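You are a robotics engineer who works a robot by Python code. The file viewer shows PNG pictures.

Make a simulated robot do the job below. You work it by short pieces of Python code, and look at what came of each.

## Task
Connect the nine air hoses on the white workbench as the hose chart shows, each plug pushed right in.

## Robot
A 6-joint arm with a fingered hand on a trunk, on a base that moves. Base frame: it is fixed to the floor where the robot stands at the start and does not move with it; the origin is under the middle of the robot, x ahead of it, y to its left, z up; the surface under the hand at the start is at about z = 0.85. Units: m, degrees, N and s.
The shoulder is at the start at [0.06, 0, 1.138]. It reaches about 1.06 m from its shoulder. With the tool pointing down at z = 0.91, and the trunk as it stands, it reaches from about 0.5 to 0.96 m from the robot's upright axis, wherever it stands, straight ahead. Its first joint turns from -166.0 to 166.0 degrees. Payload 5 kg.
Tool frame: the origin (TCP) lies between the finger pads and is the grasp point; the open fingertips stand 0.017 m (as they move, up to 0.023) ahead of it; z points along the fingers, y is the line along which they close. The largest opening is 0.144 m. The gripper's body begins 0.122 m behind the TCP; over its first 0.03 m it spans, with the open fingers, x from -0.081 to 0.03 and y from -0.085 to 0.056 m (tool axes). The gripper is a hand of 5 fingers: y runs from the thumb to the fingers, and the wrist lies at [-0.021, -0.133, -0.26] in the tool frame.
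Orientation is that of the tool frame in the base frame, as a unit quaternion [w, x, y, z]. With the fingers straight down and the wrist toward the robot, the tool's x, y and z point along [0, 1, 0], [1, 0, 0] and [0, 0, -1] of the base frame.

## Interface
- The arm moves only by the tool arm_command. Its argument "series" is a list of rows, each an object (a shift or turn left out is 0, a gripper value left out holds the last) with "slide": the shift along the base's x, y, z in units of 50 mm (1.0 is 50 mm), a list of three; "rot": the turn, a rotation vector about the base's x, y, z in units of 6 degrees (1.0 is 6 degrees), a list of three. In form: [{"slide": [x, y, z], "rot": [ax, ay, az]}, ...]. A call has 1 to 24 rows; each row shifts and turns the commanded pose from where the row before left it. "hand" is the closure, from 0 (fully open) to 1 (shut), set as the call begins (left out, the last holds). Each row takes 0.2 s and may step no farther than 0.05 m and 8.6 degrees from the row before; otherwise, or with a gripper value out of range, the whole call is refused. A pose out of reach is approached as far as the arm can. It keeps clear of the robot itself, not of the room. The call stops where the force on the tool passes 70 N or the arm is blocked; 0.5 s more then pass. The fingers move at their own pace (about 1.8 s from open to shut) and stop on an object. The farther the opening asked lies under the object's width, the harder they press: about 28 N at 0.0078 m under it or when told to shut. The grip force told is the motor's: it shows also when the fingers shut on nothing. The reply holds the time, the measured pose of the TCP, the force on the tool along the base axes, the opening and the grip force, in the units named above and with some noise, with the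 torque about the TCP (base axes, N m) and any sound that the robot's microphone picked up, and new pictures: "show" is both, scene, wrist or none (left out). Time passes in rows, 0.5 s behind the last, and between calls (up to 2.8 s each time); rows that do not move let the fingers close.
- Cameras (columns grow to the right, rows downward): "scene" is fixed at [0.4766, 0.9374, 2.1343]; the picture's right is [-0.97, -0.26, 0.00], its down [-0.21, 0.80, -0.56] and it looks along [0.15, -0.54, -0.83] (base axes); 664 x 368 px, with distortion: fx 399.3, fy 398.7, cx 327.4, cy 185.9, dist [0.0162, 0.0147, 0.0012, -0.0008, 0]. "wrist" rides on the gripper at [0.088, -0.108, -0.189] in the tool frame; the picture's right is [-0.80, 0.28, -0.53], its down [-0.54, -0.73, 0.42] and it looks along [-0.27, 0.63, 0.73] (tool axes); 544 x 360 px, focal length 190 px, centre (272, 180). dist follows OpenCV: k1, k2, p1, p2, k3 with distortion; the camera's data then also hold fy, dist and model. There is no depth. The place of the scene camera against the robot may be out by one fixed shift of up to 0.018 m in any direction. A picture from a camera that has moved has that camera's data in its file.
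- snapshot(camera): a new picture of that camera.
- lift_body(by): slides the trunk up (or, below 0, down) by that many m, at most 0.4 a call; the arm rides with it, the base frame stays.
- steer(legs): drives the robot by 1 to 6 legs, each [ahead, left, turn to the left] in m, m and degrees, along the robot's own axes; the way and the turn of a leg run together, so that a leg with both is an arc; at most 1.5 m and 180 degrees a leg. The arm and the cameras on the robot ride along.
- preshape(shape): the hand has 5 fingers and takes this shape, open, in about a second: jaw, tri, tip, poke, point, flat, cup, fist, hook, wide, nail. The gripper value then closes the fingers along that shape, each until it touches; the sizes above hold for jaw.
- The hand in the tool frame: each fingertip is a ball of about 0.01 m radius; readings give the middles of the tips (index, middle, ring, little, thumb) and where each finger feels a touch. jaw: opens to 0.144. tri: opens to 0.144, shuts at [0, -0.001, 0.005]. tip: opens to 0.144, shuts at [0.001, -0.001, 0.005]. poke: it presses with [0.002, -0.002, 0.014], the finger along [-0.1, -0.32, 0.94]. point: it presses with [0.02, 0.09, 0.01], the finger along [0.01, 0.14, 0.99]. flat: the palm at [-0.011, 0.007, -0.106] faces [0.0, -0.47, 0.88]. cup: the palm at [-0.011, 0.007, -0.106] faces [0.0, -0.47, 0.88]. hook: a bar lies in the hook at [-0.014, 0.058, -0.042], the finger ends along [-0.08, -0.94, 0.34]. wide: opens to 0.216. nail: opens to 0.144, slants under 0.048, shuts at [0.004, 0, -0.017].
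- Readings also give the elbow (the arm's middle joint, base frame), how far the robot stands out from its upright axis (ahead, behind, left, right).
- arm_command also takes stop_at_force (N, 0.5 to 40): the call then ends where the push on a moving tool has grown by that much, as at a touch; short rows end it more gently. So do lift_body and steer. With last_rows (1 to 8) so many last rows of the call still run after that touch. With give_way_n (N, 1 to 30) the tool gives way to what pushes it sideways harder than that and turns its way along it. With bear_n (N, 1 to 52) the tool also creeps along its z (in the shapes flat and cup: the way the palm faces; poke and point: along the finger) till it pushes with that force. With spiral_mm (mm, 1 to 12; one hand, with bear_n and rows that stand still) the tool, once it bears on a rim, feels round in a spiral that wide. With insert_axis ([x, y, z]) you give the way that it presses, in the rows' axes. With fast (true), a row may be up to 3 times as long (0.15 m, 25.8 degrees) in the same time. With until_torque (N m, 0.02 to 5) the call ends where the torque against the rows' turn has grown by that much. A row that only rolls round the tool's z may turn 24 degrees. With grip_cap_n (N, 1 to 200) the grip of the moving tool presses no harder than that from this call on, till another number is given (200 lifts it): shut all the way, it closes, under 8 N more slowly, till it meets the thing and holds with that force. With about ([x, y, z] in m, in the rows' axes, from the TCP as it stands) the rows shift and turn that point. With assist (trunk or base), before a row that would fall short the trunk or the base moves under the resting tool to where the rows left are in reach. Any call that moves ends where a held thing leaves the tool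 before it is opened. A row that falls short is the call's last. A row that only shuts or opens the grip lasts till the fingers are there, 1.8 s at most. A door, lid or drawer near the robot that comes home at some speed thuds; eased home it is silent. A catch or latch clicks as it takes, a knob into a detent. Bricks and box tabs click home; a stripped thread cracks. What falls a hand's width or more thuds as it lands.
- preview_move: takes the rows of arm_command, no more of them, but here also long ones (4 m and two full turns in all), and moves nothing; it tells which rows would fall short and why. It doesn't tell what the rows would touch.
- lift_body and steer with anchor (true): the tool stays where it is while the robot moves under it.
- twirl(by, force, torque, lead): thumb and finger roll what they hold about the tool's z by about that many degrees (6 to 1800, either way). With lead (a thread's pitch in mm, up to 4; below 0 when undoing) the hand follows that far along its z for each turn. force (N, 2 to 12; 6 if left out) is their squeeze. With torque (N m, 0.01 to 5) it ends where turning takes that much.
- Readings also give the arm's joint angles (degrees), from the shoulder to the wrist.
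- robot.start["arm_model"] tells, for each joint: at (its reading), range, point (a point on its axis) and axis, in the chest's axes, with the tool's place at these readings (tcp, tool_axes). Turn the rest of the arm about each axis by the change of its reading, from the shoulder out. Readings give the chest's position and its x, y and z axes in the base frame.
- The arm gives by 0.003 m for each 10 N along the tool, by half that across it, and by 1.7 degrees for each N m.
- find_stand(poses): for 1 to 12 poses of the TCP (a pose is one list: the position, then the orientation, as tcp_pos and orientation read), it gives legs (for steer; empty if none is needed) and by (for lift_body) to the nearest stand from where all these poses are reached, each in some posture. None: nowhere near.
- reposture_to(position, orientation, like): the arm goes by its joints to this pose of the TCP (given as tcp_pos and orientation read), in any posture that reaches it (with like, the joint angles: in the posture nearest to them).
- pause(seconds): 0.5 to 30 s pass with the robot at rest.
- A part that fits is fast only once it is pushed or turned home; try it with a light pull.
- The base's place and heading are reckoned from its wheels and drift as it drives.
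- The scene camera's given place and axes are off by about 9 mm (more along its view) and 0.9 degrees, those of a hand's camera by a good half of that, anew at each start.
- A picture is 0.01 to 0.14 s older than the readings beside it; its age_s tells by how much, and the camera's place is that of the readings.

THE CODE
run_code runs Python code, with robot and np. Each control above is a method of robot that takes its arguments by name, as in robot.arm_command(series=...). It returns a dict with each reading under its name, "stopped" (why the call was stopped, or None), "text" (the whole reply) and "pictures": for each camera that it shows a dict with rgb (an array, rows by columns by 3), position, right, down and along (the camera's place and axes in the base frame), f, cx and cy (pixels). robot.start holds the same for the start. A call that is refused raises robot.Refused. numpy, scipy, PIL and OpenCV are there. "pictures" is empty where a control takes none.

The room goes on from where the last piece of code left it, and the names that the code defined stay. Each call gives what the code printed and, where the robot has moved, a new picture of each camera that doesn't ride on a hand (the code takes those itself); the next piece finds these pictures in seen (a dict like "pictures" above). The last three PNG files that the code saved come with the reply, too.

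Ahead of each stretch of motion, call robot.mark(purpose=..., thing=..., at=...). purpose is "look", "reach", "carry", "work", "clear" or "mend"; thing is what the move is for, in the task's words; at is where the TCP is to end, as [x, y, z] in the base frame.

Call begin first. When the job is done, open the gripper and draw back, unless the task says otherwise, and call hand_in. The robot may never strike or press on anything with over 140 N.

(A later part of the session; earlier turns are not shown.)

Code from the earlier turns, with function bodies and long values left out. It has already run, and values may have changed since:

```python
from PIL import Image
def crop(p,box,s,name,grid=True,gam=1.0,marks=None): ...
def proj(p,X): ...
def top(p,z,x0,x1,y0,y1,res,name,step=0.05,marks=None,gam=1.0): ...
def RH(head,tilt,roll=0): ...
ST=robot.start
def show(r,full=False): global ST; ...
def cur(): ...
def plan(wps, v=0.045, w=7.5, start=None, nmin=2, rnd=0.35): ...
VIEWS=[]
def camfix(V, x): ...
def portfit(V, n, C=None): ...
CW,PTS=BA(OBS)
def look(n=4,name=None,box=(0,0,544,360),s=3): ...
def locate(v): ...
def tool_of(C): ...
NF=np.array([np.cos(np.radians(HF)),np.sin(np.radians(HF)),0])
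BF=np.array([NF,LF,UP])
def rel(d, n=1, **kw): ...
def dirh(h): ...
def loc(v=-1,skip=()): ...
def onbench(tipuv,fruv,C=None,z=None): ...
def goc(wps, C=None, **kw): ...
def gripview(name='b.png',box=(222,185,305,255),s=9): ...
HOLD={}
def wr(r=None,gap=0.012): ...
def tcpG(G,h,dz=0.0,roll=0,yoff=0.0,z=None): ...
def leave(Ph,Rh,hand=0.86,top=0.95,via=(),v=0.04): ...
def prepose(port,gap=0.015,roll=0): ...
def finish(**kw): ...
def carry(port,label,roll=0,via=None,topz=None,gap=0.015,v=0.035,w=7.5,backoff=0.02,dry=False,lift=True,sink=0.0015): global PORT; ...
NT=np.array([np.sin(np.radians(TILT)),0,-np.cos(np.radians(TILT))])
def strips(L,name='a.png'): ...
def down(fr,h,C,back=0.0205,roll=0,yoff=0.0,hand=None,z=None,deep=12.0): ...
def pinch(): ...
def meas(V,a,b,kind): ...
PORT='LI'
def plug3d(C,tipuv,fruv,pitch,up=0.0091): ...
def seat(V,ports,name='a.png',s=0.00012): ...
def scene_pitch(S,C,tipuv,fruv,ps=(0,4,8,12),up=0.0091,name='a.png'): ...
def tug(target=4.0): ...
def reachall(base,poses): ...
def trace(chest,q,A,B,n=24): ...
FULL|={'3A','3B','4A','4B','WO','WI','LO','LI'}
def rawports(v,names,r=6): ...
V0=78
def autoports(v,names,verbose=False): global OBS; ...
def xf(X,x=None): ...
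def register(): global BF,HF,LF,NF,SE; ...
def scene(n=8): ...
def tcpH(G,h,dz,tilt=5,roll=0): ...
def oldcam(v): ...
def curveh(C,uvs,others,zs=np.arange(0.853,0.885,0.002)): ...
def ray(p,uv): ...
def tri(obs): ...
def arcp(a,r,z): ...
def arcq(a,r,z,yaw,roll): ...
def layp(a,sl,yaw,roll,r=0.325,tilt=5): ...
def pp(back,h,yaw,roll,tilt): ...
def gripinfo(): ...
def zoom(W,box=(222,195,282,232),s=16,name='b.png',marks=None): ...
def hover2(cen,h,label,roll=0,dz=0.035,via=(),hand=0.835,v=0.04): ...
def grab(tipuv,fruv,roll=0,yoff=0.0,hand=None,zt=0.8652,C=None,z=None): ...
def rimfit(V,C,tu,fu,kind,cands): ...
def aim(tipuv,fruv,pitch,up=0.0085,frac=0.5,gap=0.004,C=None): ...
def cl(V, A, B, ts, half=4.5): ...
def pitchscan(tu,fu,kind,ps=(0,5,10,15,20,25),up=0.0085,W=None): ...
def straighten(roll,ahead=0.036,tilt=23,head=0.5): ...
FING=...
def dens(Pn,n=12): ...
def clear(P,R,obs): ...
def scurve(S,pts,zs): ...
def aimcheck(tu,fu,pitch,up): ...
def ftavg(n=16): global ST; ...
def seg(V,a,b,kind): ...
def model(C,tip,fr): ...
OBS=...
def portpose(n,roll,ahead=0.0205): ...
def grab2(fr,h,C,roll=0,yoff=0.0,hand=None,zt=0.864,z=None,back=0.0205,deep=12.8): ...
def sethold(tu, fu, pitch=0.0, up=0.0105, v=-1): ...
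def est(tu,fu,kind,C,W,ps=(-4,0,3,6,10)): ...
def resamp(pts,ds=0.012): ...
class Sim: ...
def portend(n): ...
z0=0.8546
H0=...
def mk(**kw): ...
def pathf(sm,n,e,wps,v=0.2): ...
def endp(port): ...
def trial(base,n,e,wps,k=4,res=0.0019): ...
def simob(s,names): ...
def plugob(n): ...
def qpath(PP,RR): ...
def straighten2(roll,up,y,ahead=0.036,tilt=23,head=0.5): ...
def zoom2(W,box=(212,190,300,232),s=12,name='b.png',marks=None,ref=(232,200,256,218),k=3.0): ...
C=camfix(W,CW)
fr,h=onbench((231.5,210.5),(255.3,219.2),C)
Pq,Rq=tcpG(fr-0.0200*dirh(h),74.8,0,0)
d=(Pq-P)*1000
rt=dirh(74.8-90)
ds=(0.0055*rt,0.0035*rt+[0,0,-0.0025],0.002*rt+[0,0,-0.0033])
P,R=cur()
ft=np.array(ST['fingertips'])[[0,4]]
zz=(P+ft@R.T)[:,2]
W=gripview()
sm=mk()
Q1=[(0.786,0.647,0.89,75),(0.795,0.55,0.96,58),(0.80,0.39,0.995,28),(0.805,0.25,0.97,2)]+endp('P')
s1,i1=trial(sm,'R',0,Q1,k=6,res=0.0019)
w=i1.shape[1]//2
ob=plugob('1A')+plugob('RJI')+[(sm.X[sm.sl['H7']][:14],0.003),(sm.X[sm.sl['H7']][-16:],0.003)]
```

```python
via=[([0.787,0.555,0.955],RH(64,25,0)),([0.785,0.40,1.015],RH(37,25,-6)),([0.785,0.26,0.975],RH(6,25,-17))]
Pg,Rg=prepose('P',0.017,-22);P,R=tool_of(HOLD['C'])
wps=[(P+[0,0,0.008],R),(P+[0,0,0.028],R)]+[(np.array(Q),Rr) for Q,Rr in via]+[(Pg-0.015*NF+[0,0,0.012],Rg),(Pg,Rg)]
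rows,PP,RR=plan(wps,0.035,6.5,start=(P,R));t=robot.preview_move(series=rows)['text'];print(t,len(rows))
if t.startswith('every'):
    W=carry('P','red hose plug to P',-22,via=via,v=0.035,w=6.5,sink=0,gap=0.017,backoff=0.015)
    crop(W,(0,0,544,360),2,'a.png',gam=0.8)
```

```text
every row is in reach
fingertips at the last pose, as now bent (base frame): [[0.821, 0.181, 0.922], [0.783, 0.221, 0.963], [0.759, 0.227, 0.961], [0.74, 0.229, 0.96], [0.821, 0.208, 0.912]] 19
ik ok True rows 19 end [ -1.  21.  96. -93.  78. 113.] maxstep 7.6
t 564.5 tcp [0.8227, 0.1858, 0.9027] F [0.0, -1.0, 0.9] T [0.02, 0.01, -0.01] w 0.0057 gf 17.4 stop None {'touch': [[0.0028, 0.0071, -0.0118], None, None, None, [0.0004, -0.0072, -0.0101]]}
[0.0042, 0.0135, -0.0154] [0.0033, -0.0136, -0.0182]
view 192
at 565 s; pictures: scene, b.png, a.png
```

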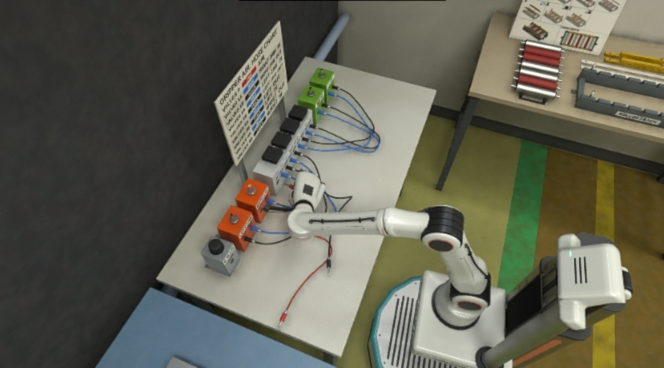

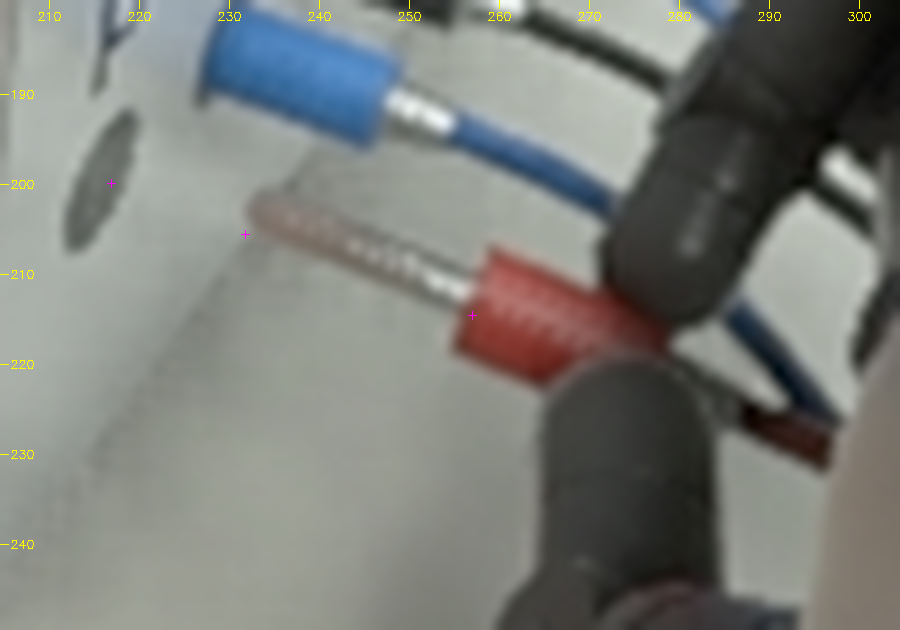

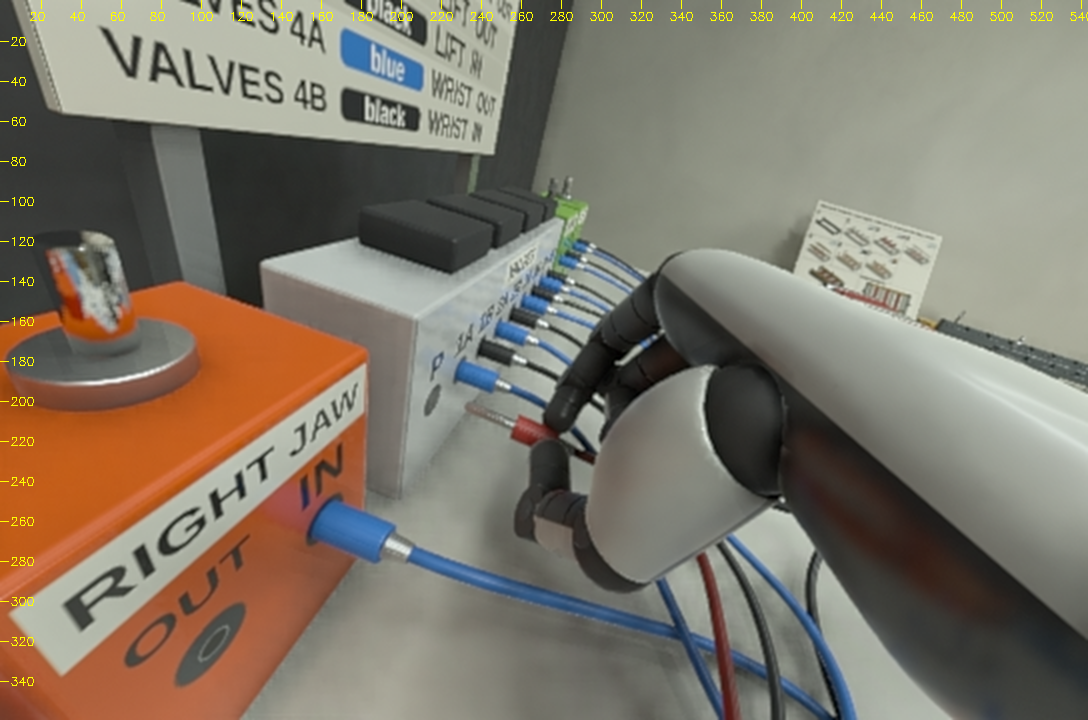

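```python
C=loc()
tu,fu=(232.0,202.3),(256.7,212.9)
up=est(tu,fu,'red',C,W,ps=(2,4,6,8,10))
rimfit(W,C,tu,fu,'red',[(p,plug3d(C,tu,fu,p,up)) for p in (0,5,10)])
zoom2(W,box=(208,186,296,232),marks=np.r_[proj(C,PTS[PORT]),[tu,fu]],k=2.5)
Vp=VIEWS[191];Cp=locate(191);t0_,f0_=(231.8,205.5),(257.0,214.5);tip,fr=plug3d(Cp,t0_,f0_,0,0.0115);print(np.array(seg(Vp,t0_,f0_,'red'))/np.array(model(Cp,tip,fr)),np.degrees(np.arcsin((tool_of(Cp)[1].T@(tip-fr))[1]/np.linalg.norm(tip-fr))))
rimfit(Vp,Cp,t0_,f0_,'red',[(0,(tip,fr))])
```

```text
loc [ 1.17  0.52 -0.54 -0.02 -0.03  0.05] n 2 rms 0.91
up 0.0106 seg [27.  35.8] [-0.1 26.9 62.8 31.4]
2 ratio [1.036 1.117] yaw 3.2 tip-port [-20.1  -0.8   3.4] dir [ 0.999 -0.031  0.043] grip y -0.0010
4 ratio [1.024 1.117] yaw 2.1 tip-port [-20.2   0.7   4.7] dir [ 0.998 -0.001  0.068] grip y -0.0010
6 ratio [1.013 1.119] yaw 1.1 tip-port [-20.4   2.3   6. ] dir [0.995 0.029 0.094] grip y -0.0010
8 ratio [1.005 1.123] yaw 0.0 tip-port [-20.6   3.8   7.3] dir [0.991 0.059 0.119] grip y -0.0010
10 ratio [0.997 1.128] yaw -1.0 tip-port [-20.8   5.4   8.6] dir [0.986 0.089 0.144] grip y -0.0010
edge [-0.03 -0.05 -0.07 -0.05 -0.01 -0.    0.03  0.16  0.23  0.3 ] fit [ 0.0076  0.0383 -0.0123]
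0 [ 0.0114 -0.002  -0.7911]
5 [ 0.0023 -0.0013 -0.165 ]
10 [-0.0066 -0.0005  0.4769]
loc [ 0.74  0.79  0.69  0.07  0.04 -0.07] n 2 rms 1.07
[1.0824 1.0091] 0.2595009941931283
edge [-0.05 -0.19 -0.28 -0.26 -0.22 -0.29 -0.32 -0.24 -0.07  0.09] fit [ 0.0152  0.0124 -0.3099]
0 [ 0.0079 -0.0032 -0.5635]
at 565 s; pictures: b.png
```

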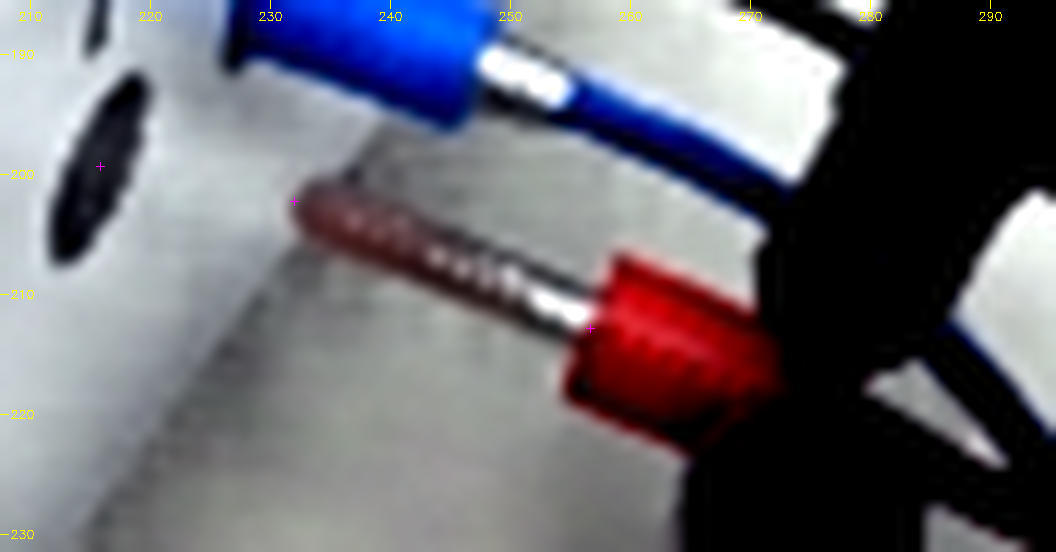

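```python
A=aim(tu,fu,5.8,0.0105,frac=0.7,gap=0.004,C=C)
robot.mark(purpose='work',thing='red hose plug into P',at=[float(x) for x in A[0]+0.034*NF])
goc([(A[0],A[1])],C,v=0.02,w=5);print(ST['fingertips'][0],ST['fingertips'][4])
W=look(6);C=loc()
up=est(tu,fu,'red',C,W,ps=(3.5,5.8,8))
zoom2(W,box=(208,186,296,232),marks=np.r_[proj(C,PTS[PORT]),[tu,fu]],k=2.5)
```

```text
tip-port [-20.3   2.    5.8] dir [0.996 0.026 0.091] -> [1.    0.008 0.027]
ik ok True rows 2 end [ -1.  25.  89. -91.  81. 105.] maxstep 3.7
t 565.5 tcp [0.8392, 0.184, 0.899] F [-0.5, -0.2, 0.9] T [0.0, 0.01, -0.03] w 0.0058 gf 12.9 stop None {'touch': [[0.0042, 0.0055, -0.0105], None, None, None, [0.0014, -0.0077, -0.0101]]}
[0.0042, 0.0135, -0.0154] [0.0041, -0.0151, -0.0181]
view 193
loc [ 0.82  0.27  0.15  0.02 -0.06  0.01] n 1 rms 0.63
up 0.0105 seg [26.3 32.6] [-0.2 26.1 58.7 21.7]
3.5 ratio [0.999 1.016] yaw 2.4 tip-port [-1.9 -1.4 -2.1] dir [ 1.    -0.027  0.006] grip y -0.0009
5.8 ratio [0.987 1.018] yaw 1.2 tip-port [-1.9  0.4 -0.6] dir [0.999 0.008 0.035] grip y -0.0010
8 ratio [0.977 1.021] yaw 0.0 tip-port [-2.   2.1  0.9] dir [0.997 0.041 0.063] grip y -0.0010
at 566 s; pictures: scene, b.png
```

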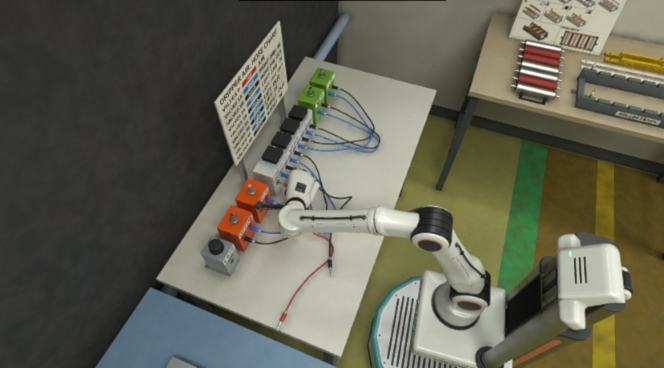

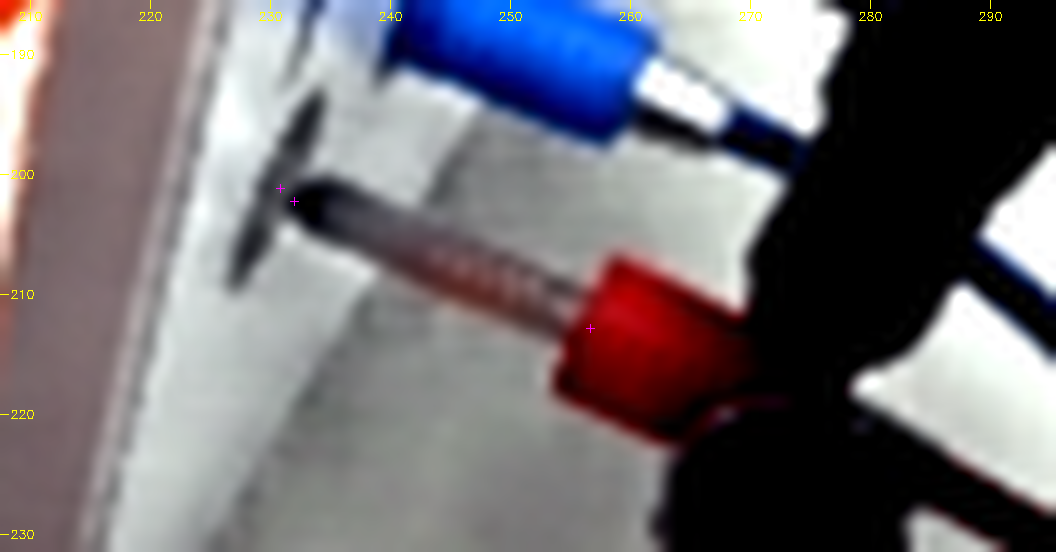

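```python
r=rel([10.5,-0.1,0.7],4,stop_at_force=3);F,M=wr()
if not r['stopped']:
    ok=finish();print(ok,PORT in FULL)
else:
    W=look(6);zoom2(W,marks=[tu,fu],k=2.5)
```

```text
t 567.7 tcp [0.8495, 0.1841, 0.9006] F [-0.9, 1.1, 0.3] T [0.02, -0.03, 0.01] w 0.0059 gf 12.2 stop None {'touch': [[0.003, 0.0053, -0.0111], None, None, None, [0.0018, -0.0071, -0.01]]}
F [-1.   1.   0.3] M at hole [ 0.03 -0.   -0.04] r [49.   3.8  9.8]
F [-1.   1.   0.3] M at hole [ 0.03 -0.   -0.04] r [49.   3.8  9.8]
t 568.7 tcp [0.8555, 0.181, 0.8986] F [-3.4, -6.8, 1.7] T [0.12, -0.11, -0.33] w 0.0061 gf 28.1 stop None {'touch': [[0.0152, 0.0073, -0.0066], None, None, None, [0.0052, -0.0067, -0.0094]]}
   step 5.0 0.6 -0.0 adv 6.3
F [-2.7 -7.1  1.7] M at hole [ 0.04  0.01 -0.04] r [42.7  6.3 11.8]
t 570.0 tcp [0.8604, 0.1811, 0.8989] F [-11.3, -3.7, 1.1] T [0.09, -0.16, -0.23] w 0.0063 gf 27.9 stop None {'touch': [[0.0129, 0.0077, -0.0065], None, None, None, [0.0039, -0.0058, -0.0097]]}
   step 9.0 1.8 0.1 adv 4.9
F [-10.8  -4.9   1.1] M at hole [ 0.04  0.02 -0.11] r [37.9  5.6 11.5]
t 570.9 tcp [0.8682, 0.1824, 0.9005] F [-9.8, -5.2, 0.3] T [0.09, -0.16, -0.26] w 0.006 gf 28.1 stop None {'touch': [[0.0125, 0.0084, -0.0074], None, None, None, [0.003, -0.0052, -0.0115]]}
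   step 6.2 1.4 0.2 adv 7.6
F [-9.2 -6.2  0.3] M at hole [ 0.04 -0.05 -0.1 ] r [30.3  3.5  9.9]
t 571.8 tcp [0.8742, 0.1812, 0.9005] F [-13.2, -5.8, 2.8] T [0.09, -0.24, -0.19] w 0.0064 gf 28.7 stop None {'touch': [[0.0099, 0.0078, -0.0079], None, None, None, [0.0003, -0.0064, -0.0101]], 'heard': 'snap'}
   step 7.1 1.4 -0.7 adv 6.1
F [-12.5  -7.2   2.8] M at hole [ 0.03 -0.04 -0.07] r [24.2  4.1  9.9]
t 572.5 tcp [0.8736, 0.1813, 0.8993] F [2.6, -6.7, 1.8] T [0.11, 0.0, -0.11] w 0.0062 gf 28.0 stop None {'touch': [[0.0096, 0.0076, -0.007], None, None, None, [0.0029, -0.0064, -0.0104]]}
pull [ 3.3 -6.4  1.8]
view 194
True True
at 573 s; pictures: scene, b.png
```

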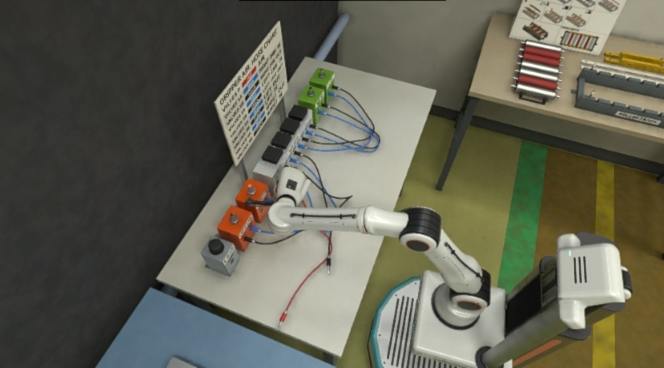

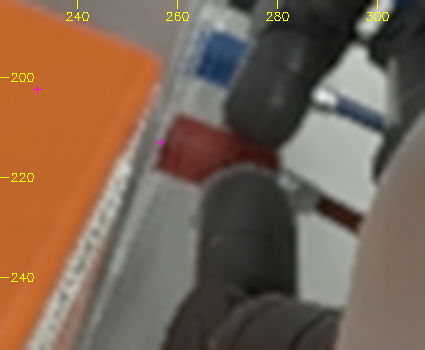

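```python
S=scene(8);top(S,0.858,0.45,0.95,-0.1,0.70,0.0007,'c.png',gam=0.8)
cen=np.array([0.7115,0.6425]);h=78.5
Ph,Rh=tcpG(np.array([cen[0],cen[1],0])-0.006*dirh(h),h,0.035,0)
via=[(np.array([0.845,0.215,0.96]),RH(-3,25,-19)),(np.array([0.79,0.33,0.975]),RH(18,25,-9)),(np.array([0.74,0.52,0.955]),RH(56,25,-1)),(Ph+[0.003,-0.012,0.022],RH(75,25,0))]
P,R=cur();up_=R@NT
rows,PP,RR=plan([(P+0.001*up_,R),(P+0.012*up_-0.003*NF,R),(P+0.034*up_-0.012*NF,R)]+via+[(Ph,Rh)],0.04,7.5);print(len(rows),robot.preview_move(series=rows)['text'])
```

```text
15 every row is in reach
fingertips at the last pose, as now bent (base frame): [[0.724, 0.64, 0.899], [0.698, 0.598, 0.954], [0.69, 0.574, 0.952], [0.685, 0.556, 0.951], [0.696, 0.642, 0.9]]
at 573 s; pictures: scene, c.png
```

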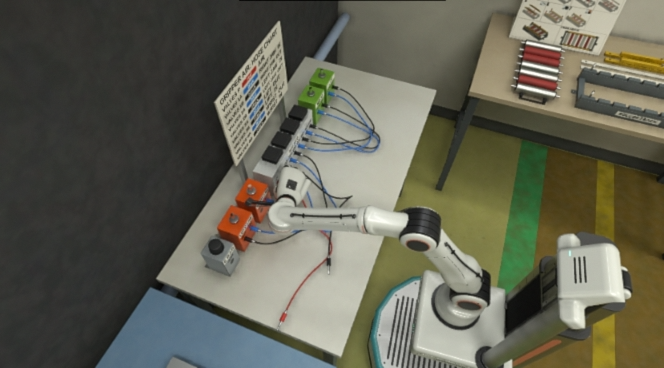

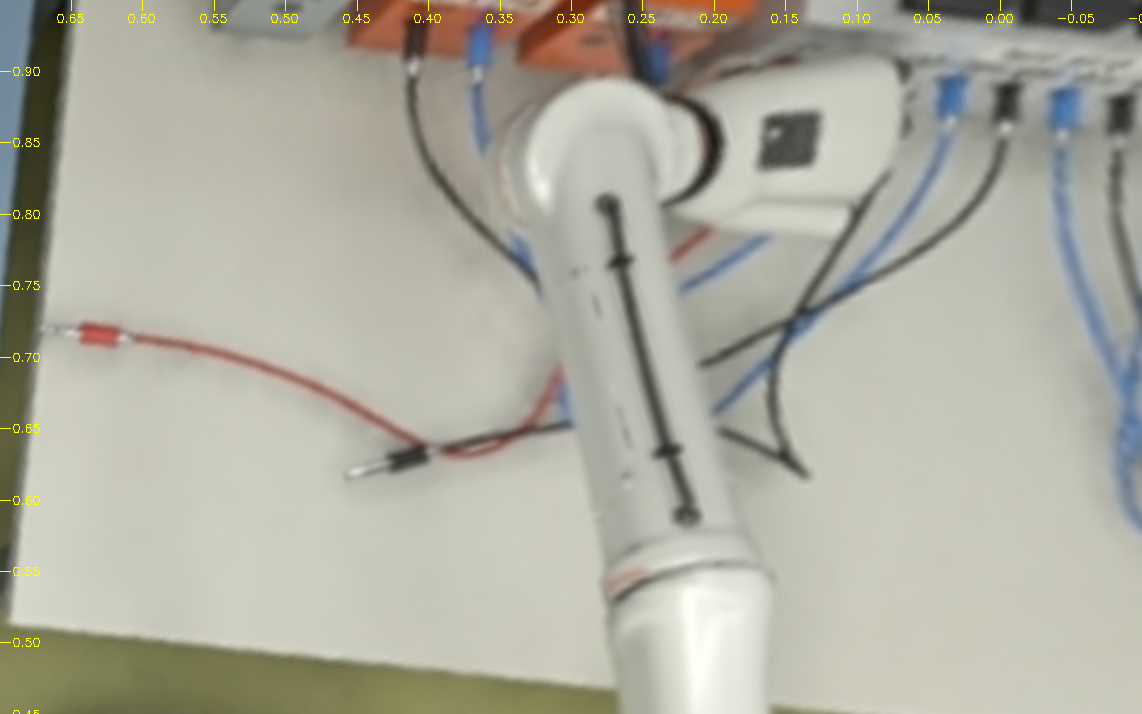

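```python
cen=np.array([0.7155,0.6315]);h=84
Ph,Rh=tcpG(np.array([cen[0],cen[1],0])-0.006*dirh(h),h,0.035,0)
robot.mark(purpose='reach',thing='red hose plug for AIR',at=[float(x) for x in Ph-[0,0,0.035]])
r=leave(np.array([0.795,0.30,0.975]),RH(12,25,-9),hand=0.865,via=[(np.array([0.845,0.215,0.96]),RH(-3,25,-19))])
Wm=look(8)
W=hover2(cen,h,'red hose plug for AIR',0,0.035,via=[(np.array([0.745,0.50,0.96]),RH(56,25,-1)),(Ph+[0.003,-0.012,0.022],RH(80,25,0))],hand=0.85)
crop(Wm,(200,160,480,360),4,'a.png',gam=0.8)
S=scene(16);top(S,0.858,0.45,0.95,-0.1,0.70,0.0007,'c.png',gam=0.8)
```

```text
ik ok True rows 6 end [ -5.   3. 102. -71.  65.  96.] maxstep 7.2
t 576.2 tcp [0.7919, 0.2991, 0.9742] F [0.2, -0.5, -0.1] T [-0.02, 0.0, 0.02] w 0.0205 gf 0.0 stop None {}
view 195
ik ok True rows 11 end [-17.  -2. 117.   6.  25.  15.] maxstep 11.2
t 578.8 tcp [0.7154, 0.6334, 0.884] F [0.4, 0.2, -1.2] T [0.0, -0.01, 0.01] w 0.0225 gf 0.0 stop None {}
view 196
at 579 s; pictures: scene, b.png, a.png, c.png
```

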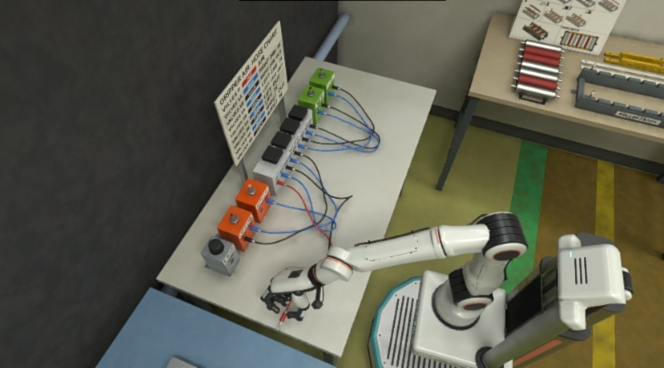

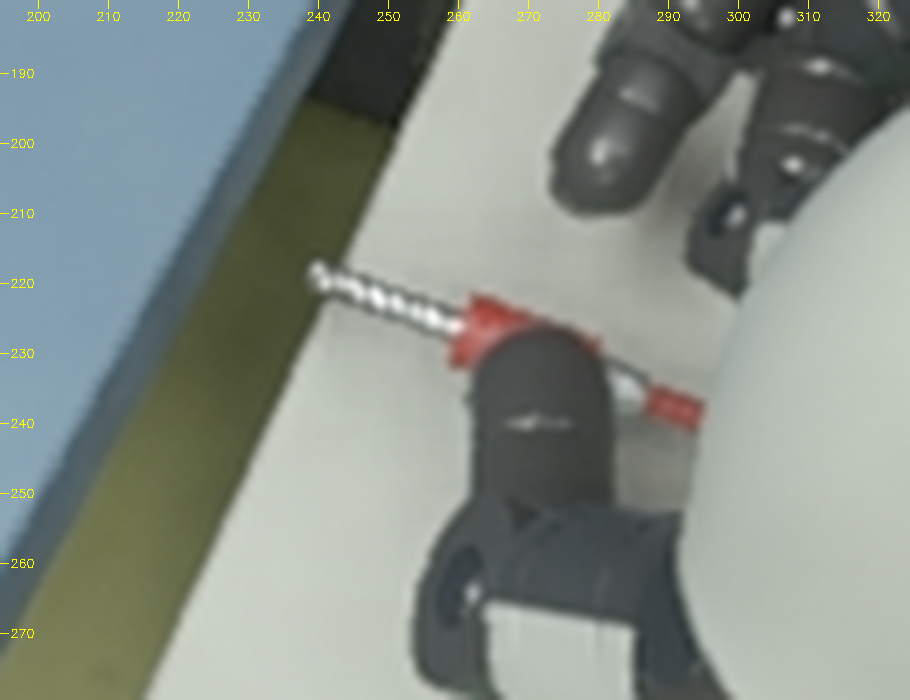

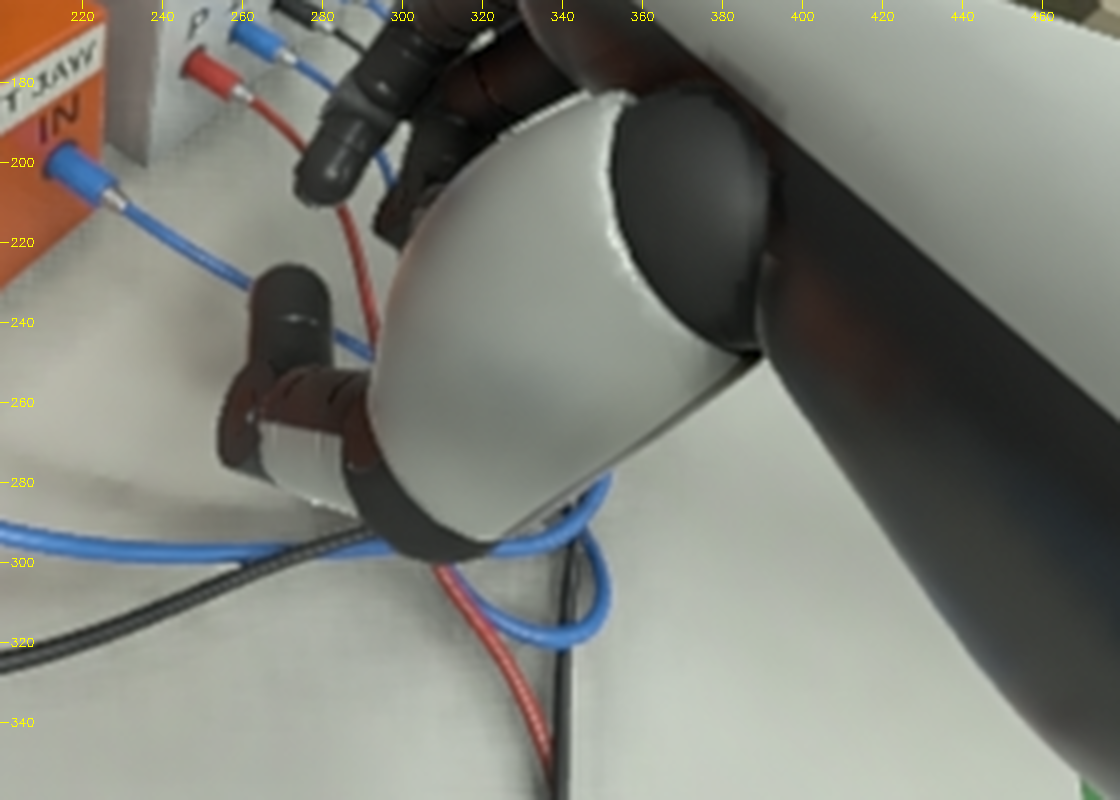

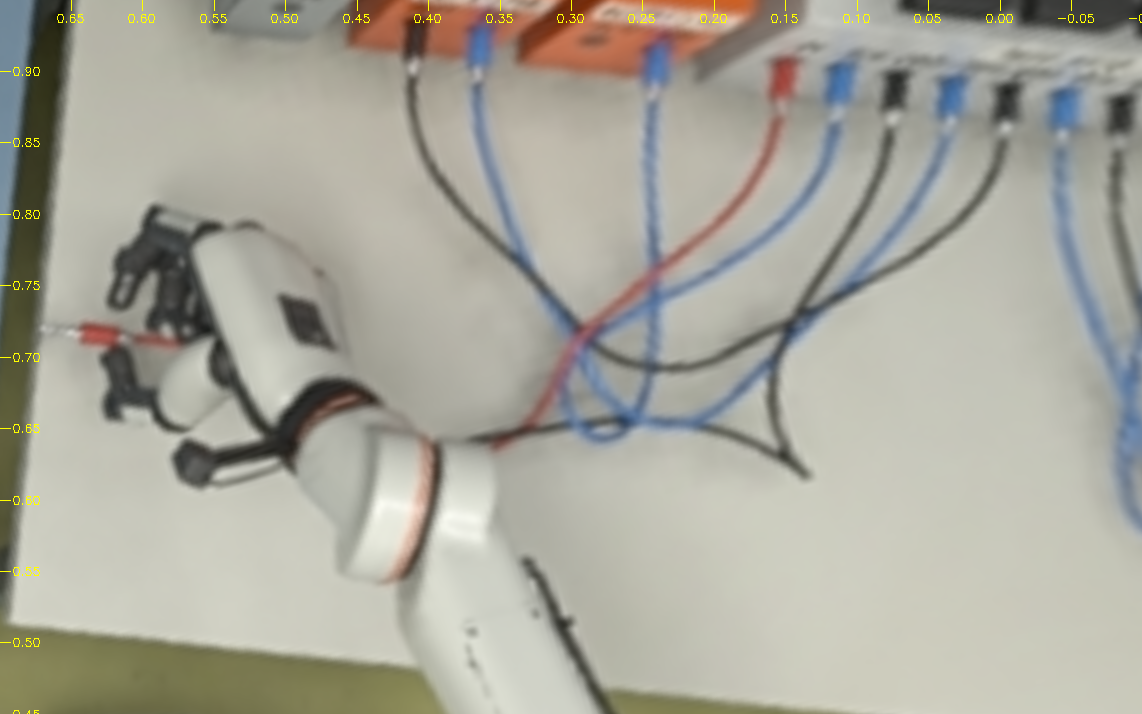

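```python
C=loc()
fr,h=onbench((238.9,218.4),(260.7,226.6),C)
W=grab2(fr,h,C,back=0.0198,deep=12.8)
```

```text
loc [ 0.37  1.71  0.63  0.21 -0.03  0.03] n 2 rms 2.06
tip [0.7205 0.6732 0.859 ] front [0.7169 0.6434 0.859 ] len 30.0 heading 83.2
ik ok True rows 2 end [-17.  -0. 119.   7.  21.  16.] maxstep 2.5
t 580.2 tcp [0.7198, 0.6293, 0.8621] F [-0.4, 0.1, -0.2] T [0.0, 0.0, 0.01] w 0.0225 gf 0.1 stop None {}
err [-2.5712 -1.877  -1.356 ]
t 581.2 tcp [0.7179, 0.6285, 0.8491] F [-1.0, -0.1, 0.6] T [-0.02, -0.01, -0.02] w 0.0225 gf 0.1 stop None {}
tips z [0.8654 0.8668]
t 581.9 tcp [0.7175, 0.6303, 0.8467] F [-0.4, 1.4, 1.1] T [-0.01, 0.03, 0.02] w 0.0225 gf 0.1 stop None {}
t 583.8 tcp [0.7184, 0.6287, 0.8479] F [0.2, -0.5, 0.1] T [-0.06, 0.01, -0.01] w 0.0064 gf 13.9 stop None {'mean force': [0.05, -0.29, 0.02], 'touch': [[0.0035, 0.0057, -0.0132], None, None, None, [0.0025, -0.0081, -0.0116]]}
[0.0049, 0.0122, -0.0166] [0.0033, -0.0156, -0.0185]
grip: d 27.9 tipz [0.8651 0.866 ] gf 13.9
view 197
at 584 s; pictures: scene, b.png
```

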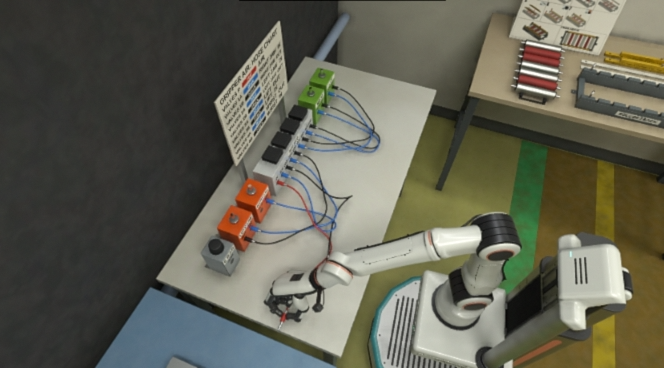

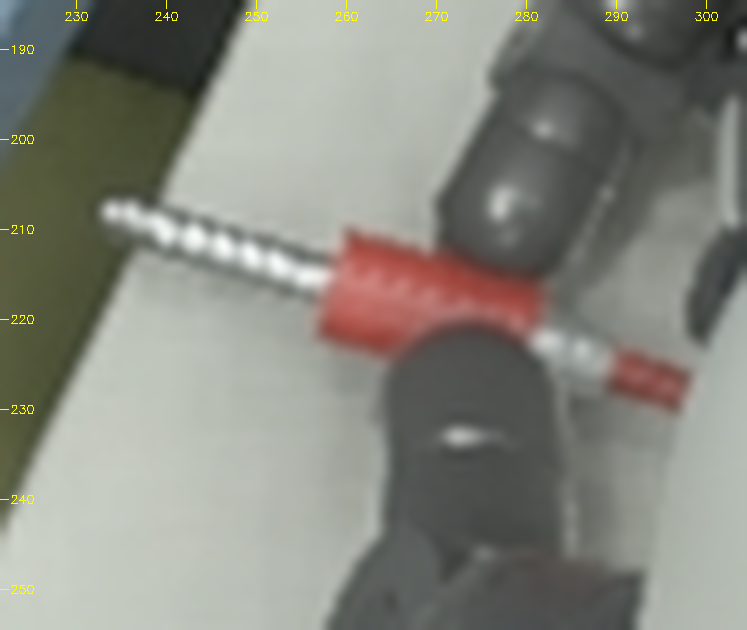

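```python
sethold((233.0,208.0),(258.3,215.9),0,0.011)
via=[([0.755,0.605,0.897],RH(58,25,0)),([0.812,0.555,0.912],RH(20,25,0))]
Pg,Rg=prepose('AIR',0.017,0);P,R=tool_of(HOLD['C'])
print(clear(Pg+0.047*NF,Rg,plugob('LJO')+simob(sm,['H8'])))
wps=[(P+[0,0,0.008],R),(P+[0,0,0.028],R)]+[(np.array(Q),Rr) for Q,Rr in via]+[(Pg-0.015*NF+[0,0,0.012],Rg),(Pg,Rg)]
rows,PP,RR=plan(wps,0.035,6.5,start=(P,R));t=robot.preview_move(series=rows)['text'];print(t,len(rows))
if t.startswith('every'):
    W=carry('AIR','red hose plug to AIR',0,via=via,v=0.035,w=6.5,sink=0,gap=0.017,backoff=0.015)
    crop(W,(0,0,544,360),2,'a.png',gam=0.8)
```

```text
loc [ 0.72  0.73  0.58  0.06  0.04 -0.12] n 2 rms 1.12
[ 0.0469 -0.0037  0.0097] [ 0.0197 -0.0025 -0.003 ] 85.58828965065152
{'index': [30, 32, 33], 'mid': [46, 42, 42], 'ring': [62, 53, 49], 'little': [86, 77, 69], 'thumb': [90, 93, 94]}
every row is in reach
fingertips at the last pose, as now bent (base frame): [[0.859, 0.51, 0.916], [0.819, 0.534, 0.969], [0.795, 0.541, 0.967], [0.776, 0.543, 0.967], [0.861, 0.539, 0.917]] 17
ik ok True rows 17 end [-25.  35.  65. -76. 103. 106.] maxstep 21.4
t 587.7 tcp [0.8645, 0.5223, 0.9003] F [-0.3, 0.1, 0.2] T [0.03, -0.04, 0.03] w 0.0047 gf 12.4 stop None {'touch': [[0.0039, 0.0057, -0.011], None, None, None, [0.0028, -0.0074, -0.0113]]}
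[0.004, 0.0128, -0.0145] [0.0032, -0.0143, -0.0181]
view 198
at 589 s; pictures: scene, b.png, a.png
```

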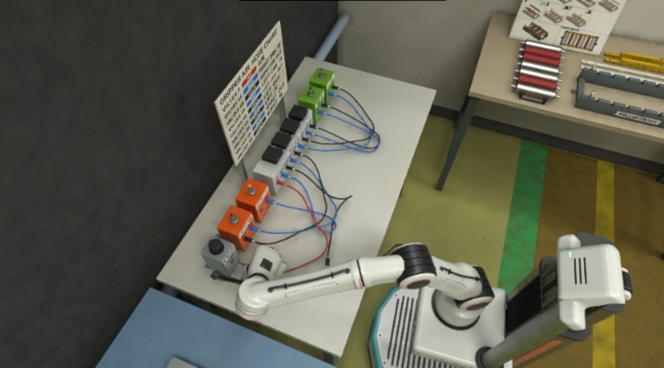

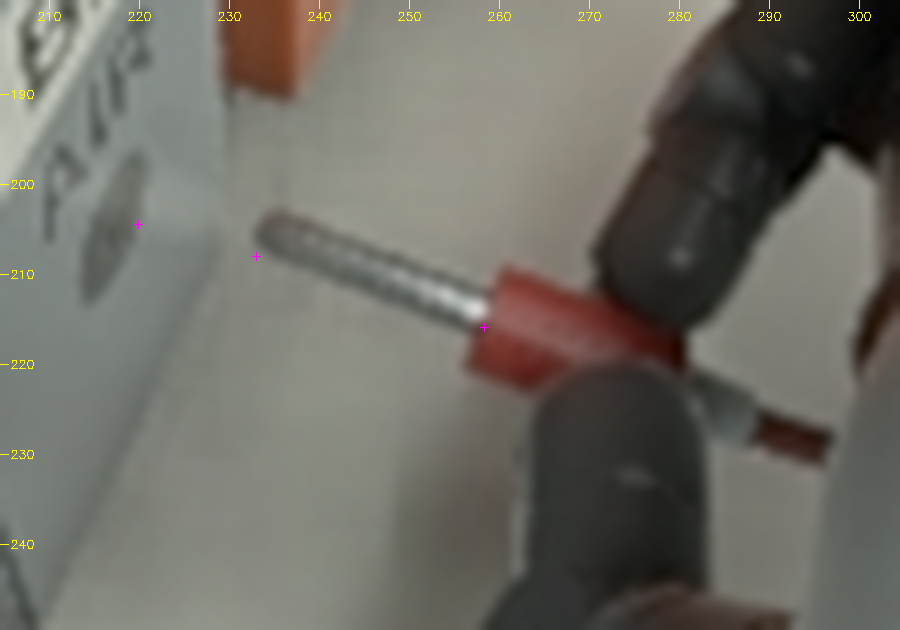

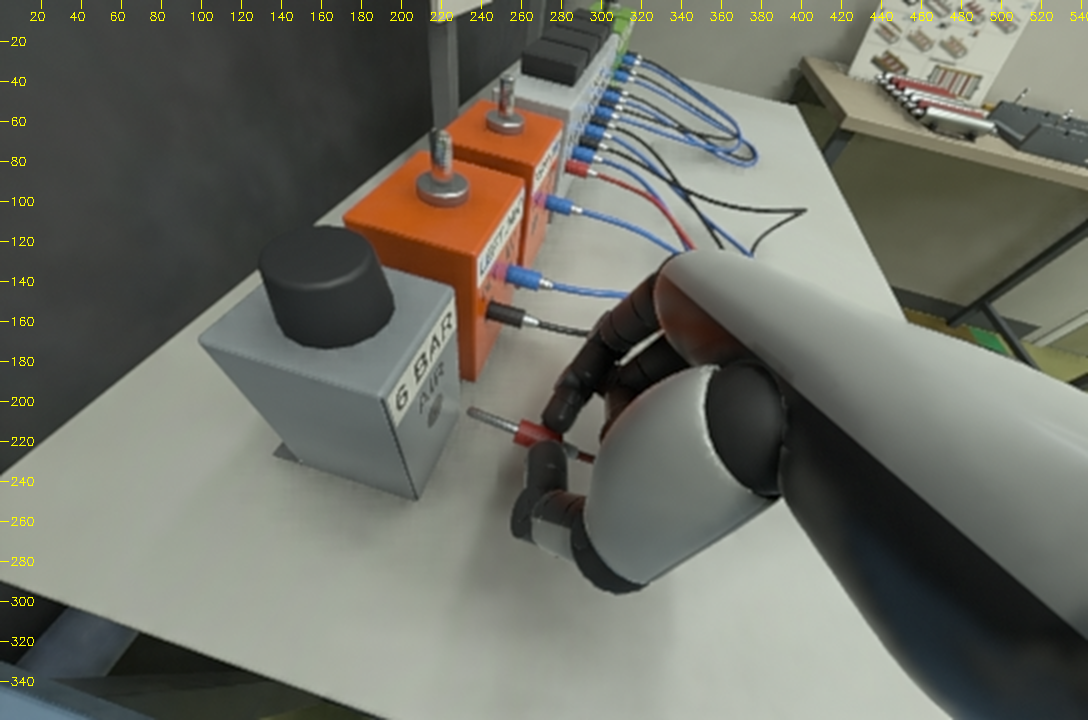

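```python
W=look(8);C=loc()
tu,fu=(233.0,204.7),(258.0,214.4)
up=est(tu,fu,'red',C,W,ps=(2,4,6,8,10,13))
rimfit(W,C,tu,fu,'red',[(p,plug3d(C,tu,fu,p,up)) for p in (0,5,10,15)])
zoom2(W,box=(208,188,296,234),marks=np.r_[proj(C,PTS[PORT]),[tu,fu]],k=2.5)
Vp=VIEWS[197];Cp=locate(197);t0_,f0_=(233.0,208.0),(258.3,215.9);tip,fr=plug3d(Cp,t0_,f0_,0,0.012);print(np.array(seg(Vp,t0_,f0_,'red'))/np.array(model(Cp,tip,fr)),np.degrees(np.arcsin((tool_of(Cp)[1].T@(tip-fr))[1]/np.linalg.norm(tip-fr))))
rimfit(Vp,Cp,t0_,f0_,'red',[(0,(tip,fr))])
```

```text
view 199
loc [ 0.75  0.61  0.24  0.08 -0.08 -0.03] n 1 rms 0.88
up 0.0115 seg [27.2 32.7] [-0.  27.2 59.9 32.8]
2 ratio [1.027 1.013] yaw 0.9 tip-port [-16.4  -2.5   2.9] dir [ 0.998 -0.058  0.037] grip y -0.0018
4 ratio [1.017 1.014] yaw -0.1 tip-port [-16.4  -1.6   4.6] dir [ 0.997 -0.04   0.072] grip y -0.0018
6 ratio [1.008 1.017] yaw -1.2 tip-port [-16.6  -0.7   6.3] dir [ 0.994 -0.021  0.107] grip y -0.0018
8 ratio [1.    1.022] yaw -2.2 tip-port [-16.7   0.2   8. ] dir [ 0.99  -0.003  0.141] grip y -0.0018
10 ratio [0.994 1.028] yaw -3.2 tip-port [-16.9   1.1   9.7] dir [0.984 0.016 0.175] grip y -0.0018
13 ratio [0.988 1.041] yaw -4.8 tip-port [-17.4   2.5  12.3] dir [0.973 0.043 0.226] grip y -0.0018
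edge [0.33 0.31 0.32 0.43 0.54 0.47 0.34 0.24 0.23 0.23] fit [-0.0094 -0.0136  0.4214]
0 [ 0.0088 -0.0014 -0.6225]
5 [-0.0002 -0.0006  0.0121]
10 [-0.0089  0.0002  0.6574]
15 [-0.0173  0.001   1.3042]
loc [ 0.72  0.73  0.58  0.06  0.04 -0.12] n 2 rms 1.12
[0.9338 1.0083] -2.310550395201326
edge [ 0.04 -0.11 -0.24 -0.26 -0.2  -0.2  -0.27 -0.22 -0.12 -0.07] fit [ 0.0113 -0.0057 -0.2583]
0 [ 0.0052 -0.0029 -0.3763]
at 589 s; pictures: b.png
```

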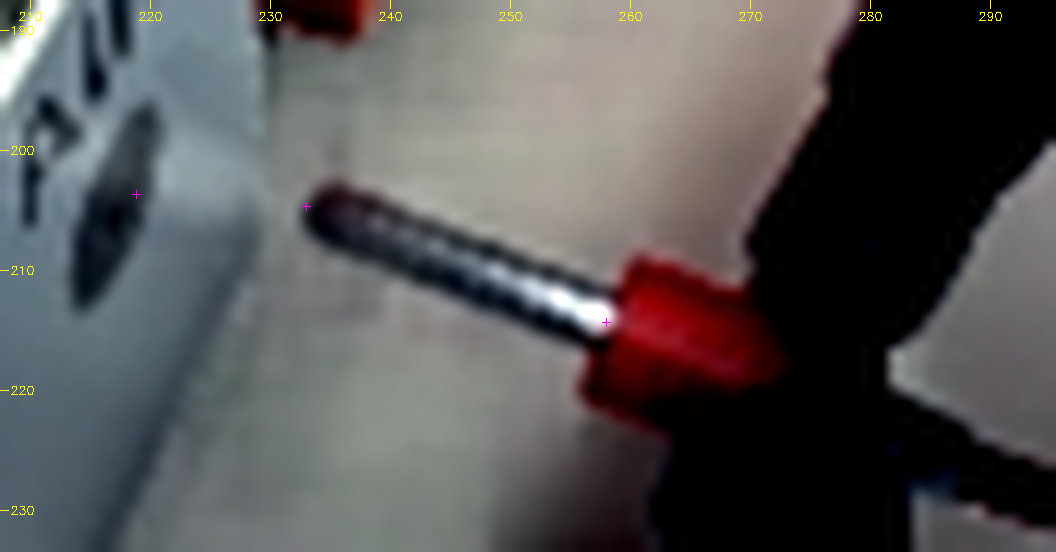

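```python
import io,contextlib
obs=[]
for v in sorted({o[0] for o in OBS if o[1]=='AIR' and o[0]>=V0}):
    oth=[o for o in OBS if o[0]==v and o[1]!='AIR']
    if len(oth)<2: continue
    keep=OBS;OBS=[o for o in OBS if not(o[0]==v and o[1]=='AIR')]
    with contextlib.redirect_stdout(io.StringIO()): Cv=locate(v)
    OBS=keep;obs.append((Cv,[o[2] for o in OBS if o[0]==v and o[1]=='AIR'][0]))
X,res=tri(obs);print(len(obs),X,BF@(X-PTS['AIR'])*1000,np.round(np.std(res,0),2))
print(portfit(W,'AIR'))
OBS+=[(199,'AIR',np.array([217.1,204.8]),0.25)]
C=locate(199);print(proj(C,PTS['AIR']),proj(C,X))
```

```text
18 [0.9273 0.5181 0.9097] [ 0.7045  0.8182 -0.7319] [0.21 0.26]
None
loc [ 1.74 -0.12  1.43  0.06 -0.1   0.04] n 2 rms 1.63
[[217.6335 204.5106]] [[216.7831 205.2499]]
at 589 s; pictures: none, as the robot has not moved
```

```python
PTS['AIR']=X.copy();C=locate(199)
A=aim(tu,fu,9,0.011,frac=0.55,gap=0.005,C=C)
robot.mark(purpose='work',thing='red hose plug into AIR',at=[float(x) for x in A[0]+0.035*NF])
goc([(A[0],A[1])],C,v=0.02,w=5);print(ST['fingertips'][0],ST['fingertips'][4])
W=look(8);C=loc()
up=est(tu,fu,'red',C,W,ps=(7,9,11))
zoom2(W,box=(208,188,296,234),marks=np.r_[proj(C,PTS[PORT]),[tu,fu]],k=2.5)
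```

```text
loc [ 1.29  0.38  0.76  0.06 -0.09  0.01] n 2 rms 1.05
tip-port [-18.   -1.1   8.9] dir [0.987 0.007 0.158] -> [0.997 0.003 0.071]
ik ok True rows 3 end [-24.  41.  56. -77. 111.  96.] maxstep 5.5
t 589.7 tcp [0.8749, 0.5241, 0.8952] F [0.3, 0.5, 0.0] T [0.01, 0.01, 0.02] w 0.0051 gf 13.1 stop None {'touch': [[0.0015, 0.0058, -0.0104], None, None, None, [0.0032, -0.0071, -0.0127]]}
[0.0055, 0.0121, -0.0144] [0.004, -0.0147, -0.0184]
view 200
up 0.0115 seg [26.9 32.7] [ 0.1 27.  59.8 31.2]
7 ratio [0.995 1.021] yaw -1.7 tip-port [-4.1  1.2 -1.2] dir [ 0.999 -0.016  0.045] grip y -0.0018
9 ratio [0.988 1.027] yaw -2.7 tip-port [-4.1  2.1  0.6] dir [0.997 0.002 0.079] grip y -0.0017
11 ratio [0.983 1.034] yaw -3.8 tip-port [-4.2  3.   2.3] dir [0.993 0.021 0.114] grip y -0.0017
at 590 s; pictures: scene, b.png
```

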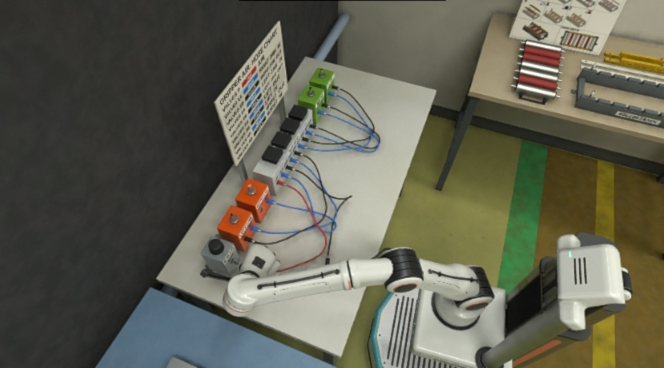

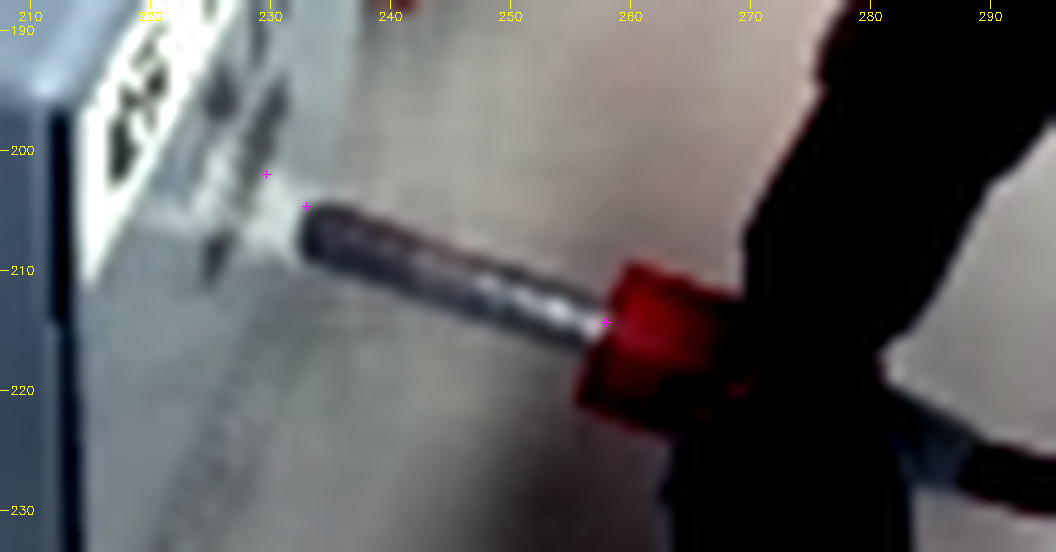

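```python
W=look(12);v=len(VIEWS)-1
OBS+=[(v,'AIR',np.array([228.1,202.8]),0.25)]
C=locate(v)
tu,fu=(232.6,206.5),(257.8,214.9)
up=est(tu,fu,'red',C,W,ps=(0,3,6,9,12))
rimfit(W,C,tu,fu,'red',[(p,plug3d(C,tu,fu,p,up)) for p in (0,5,10,15)])
zoom2(W,box=(212,188,296,234),marks=np.r_[proj(C,PTS[PORT]),[tu,fu]],k=2.0)
ims=[crop(VIEWS[k],(250,195,305,240),10,None,gam=0.55) for k in (199,v)];Image.fromarray(np.hstack(ims)).save('a.png')
```

```text
view 201
loc [ 1.16 -0.57  0.34 -0.04 -0.08  0.  ] n 1 rms 0.95
up 0.0115 seg [26.9 32.9] [-0.2 26.7 59.7 43.5]
0 ratio [1.021 1.022] yaw -1.1 tip-port [-5.3 -0.9 -6.8] dir [ 0.997 -0.029 -0.078] grip y -0.0014
3 ratio [1.005 1.024] yaw -2.7 tip-port [-5.2  0.5 -4.2] dir [ 1.    -0.001 -0.026] grip y -0.0014
6 ratio [0.993 1.03 ] yaw -4.2 tip-port [-5.2  1.8 -1.6] dir [0.999 0.027 0.026] grip y -0.0013
9 ratio [0.984 1.039] yaw -5.8 tip-port [-5.3  3.2  0.9] dir [0.995 0.054 0.078] grip y -0.0013
12 ratio [0.978 1.052] yaw -7.3 tip-port [-5.5  4.6  3.5] dir [0.988 0.082 0.129] grip y -0.0013
edge [-0.08 -0.04 -0.03  0.05  0.15  0.22  0.18  0.11 -0.03 -0.19] fit [-0.0154  0.0015  0.1621]
0 [ 0.0065 -0.003  -0.4639]
5 [-0.0024 -0.0022  0.1729]
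10 [-0.011  -0.0014  0.8157]
15 [-0.0192 -0.0006  1.4555]
at 590 s; pictures: b.png, a.png
```

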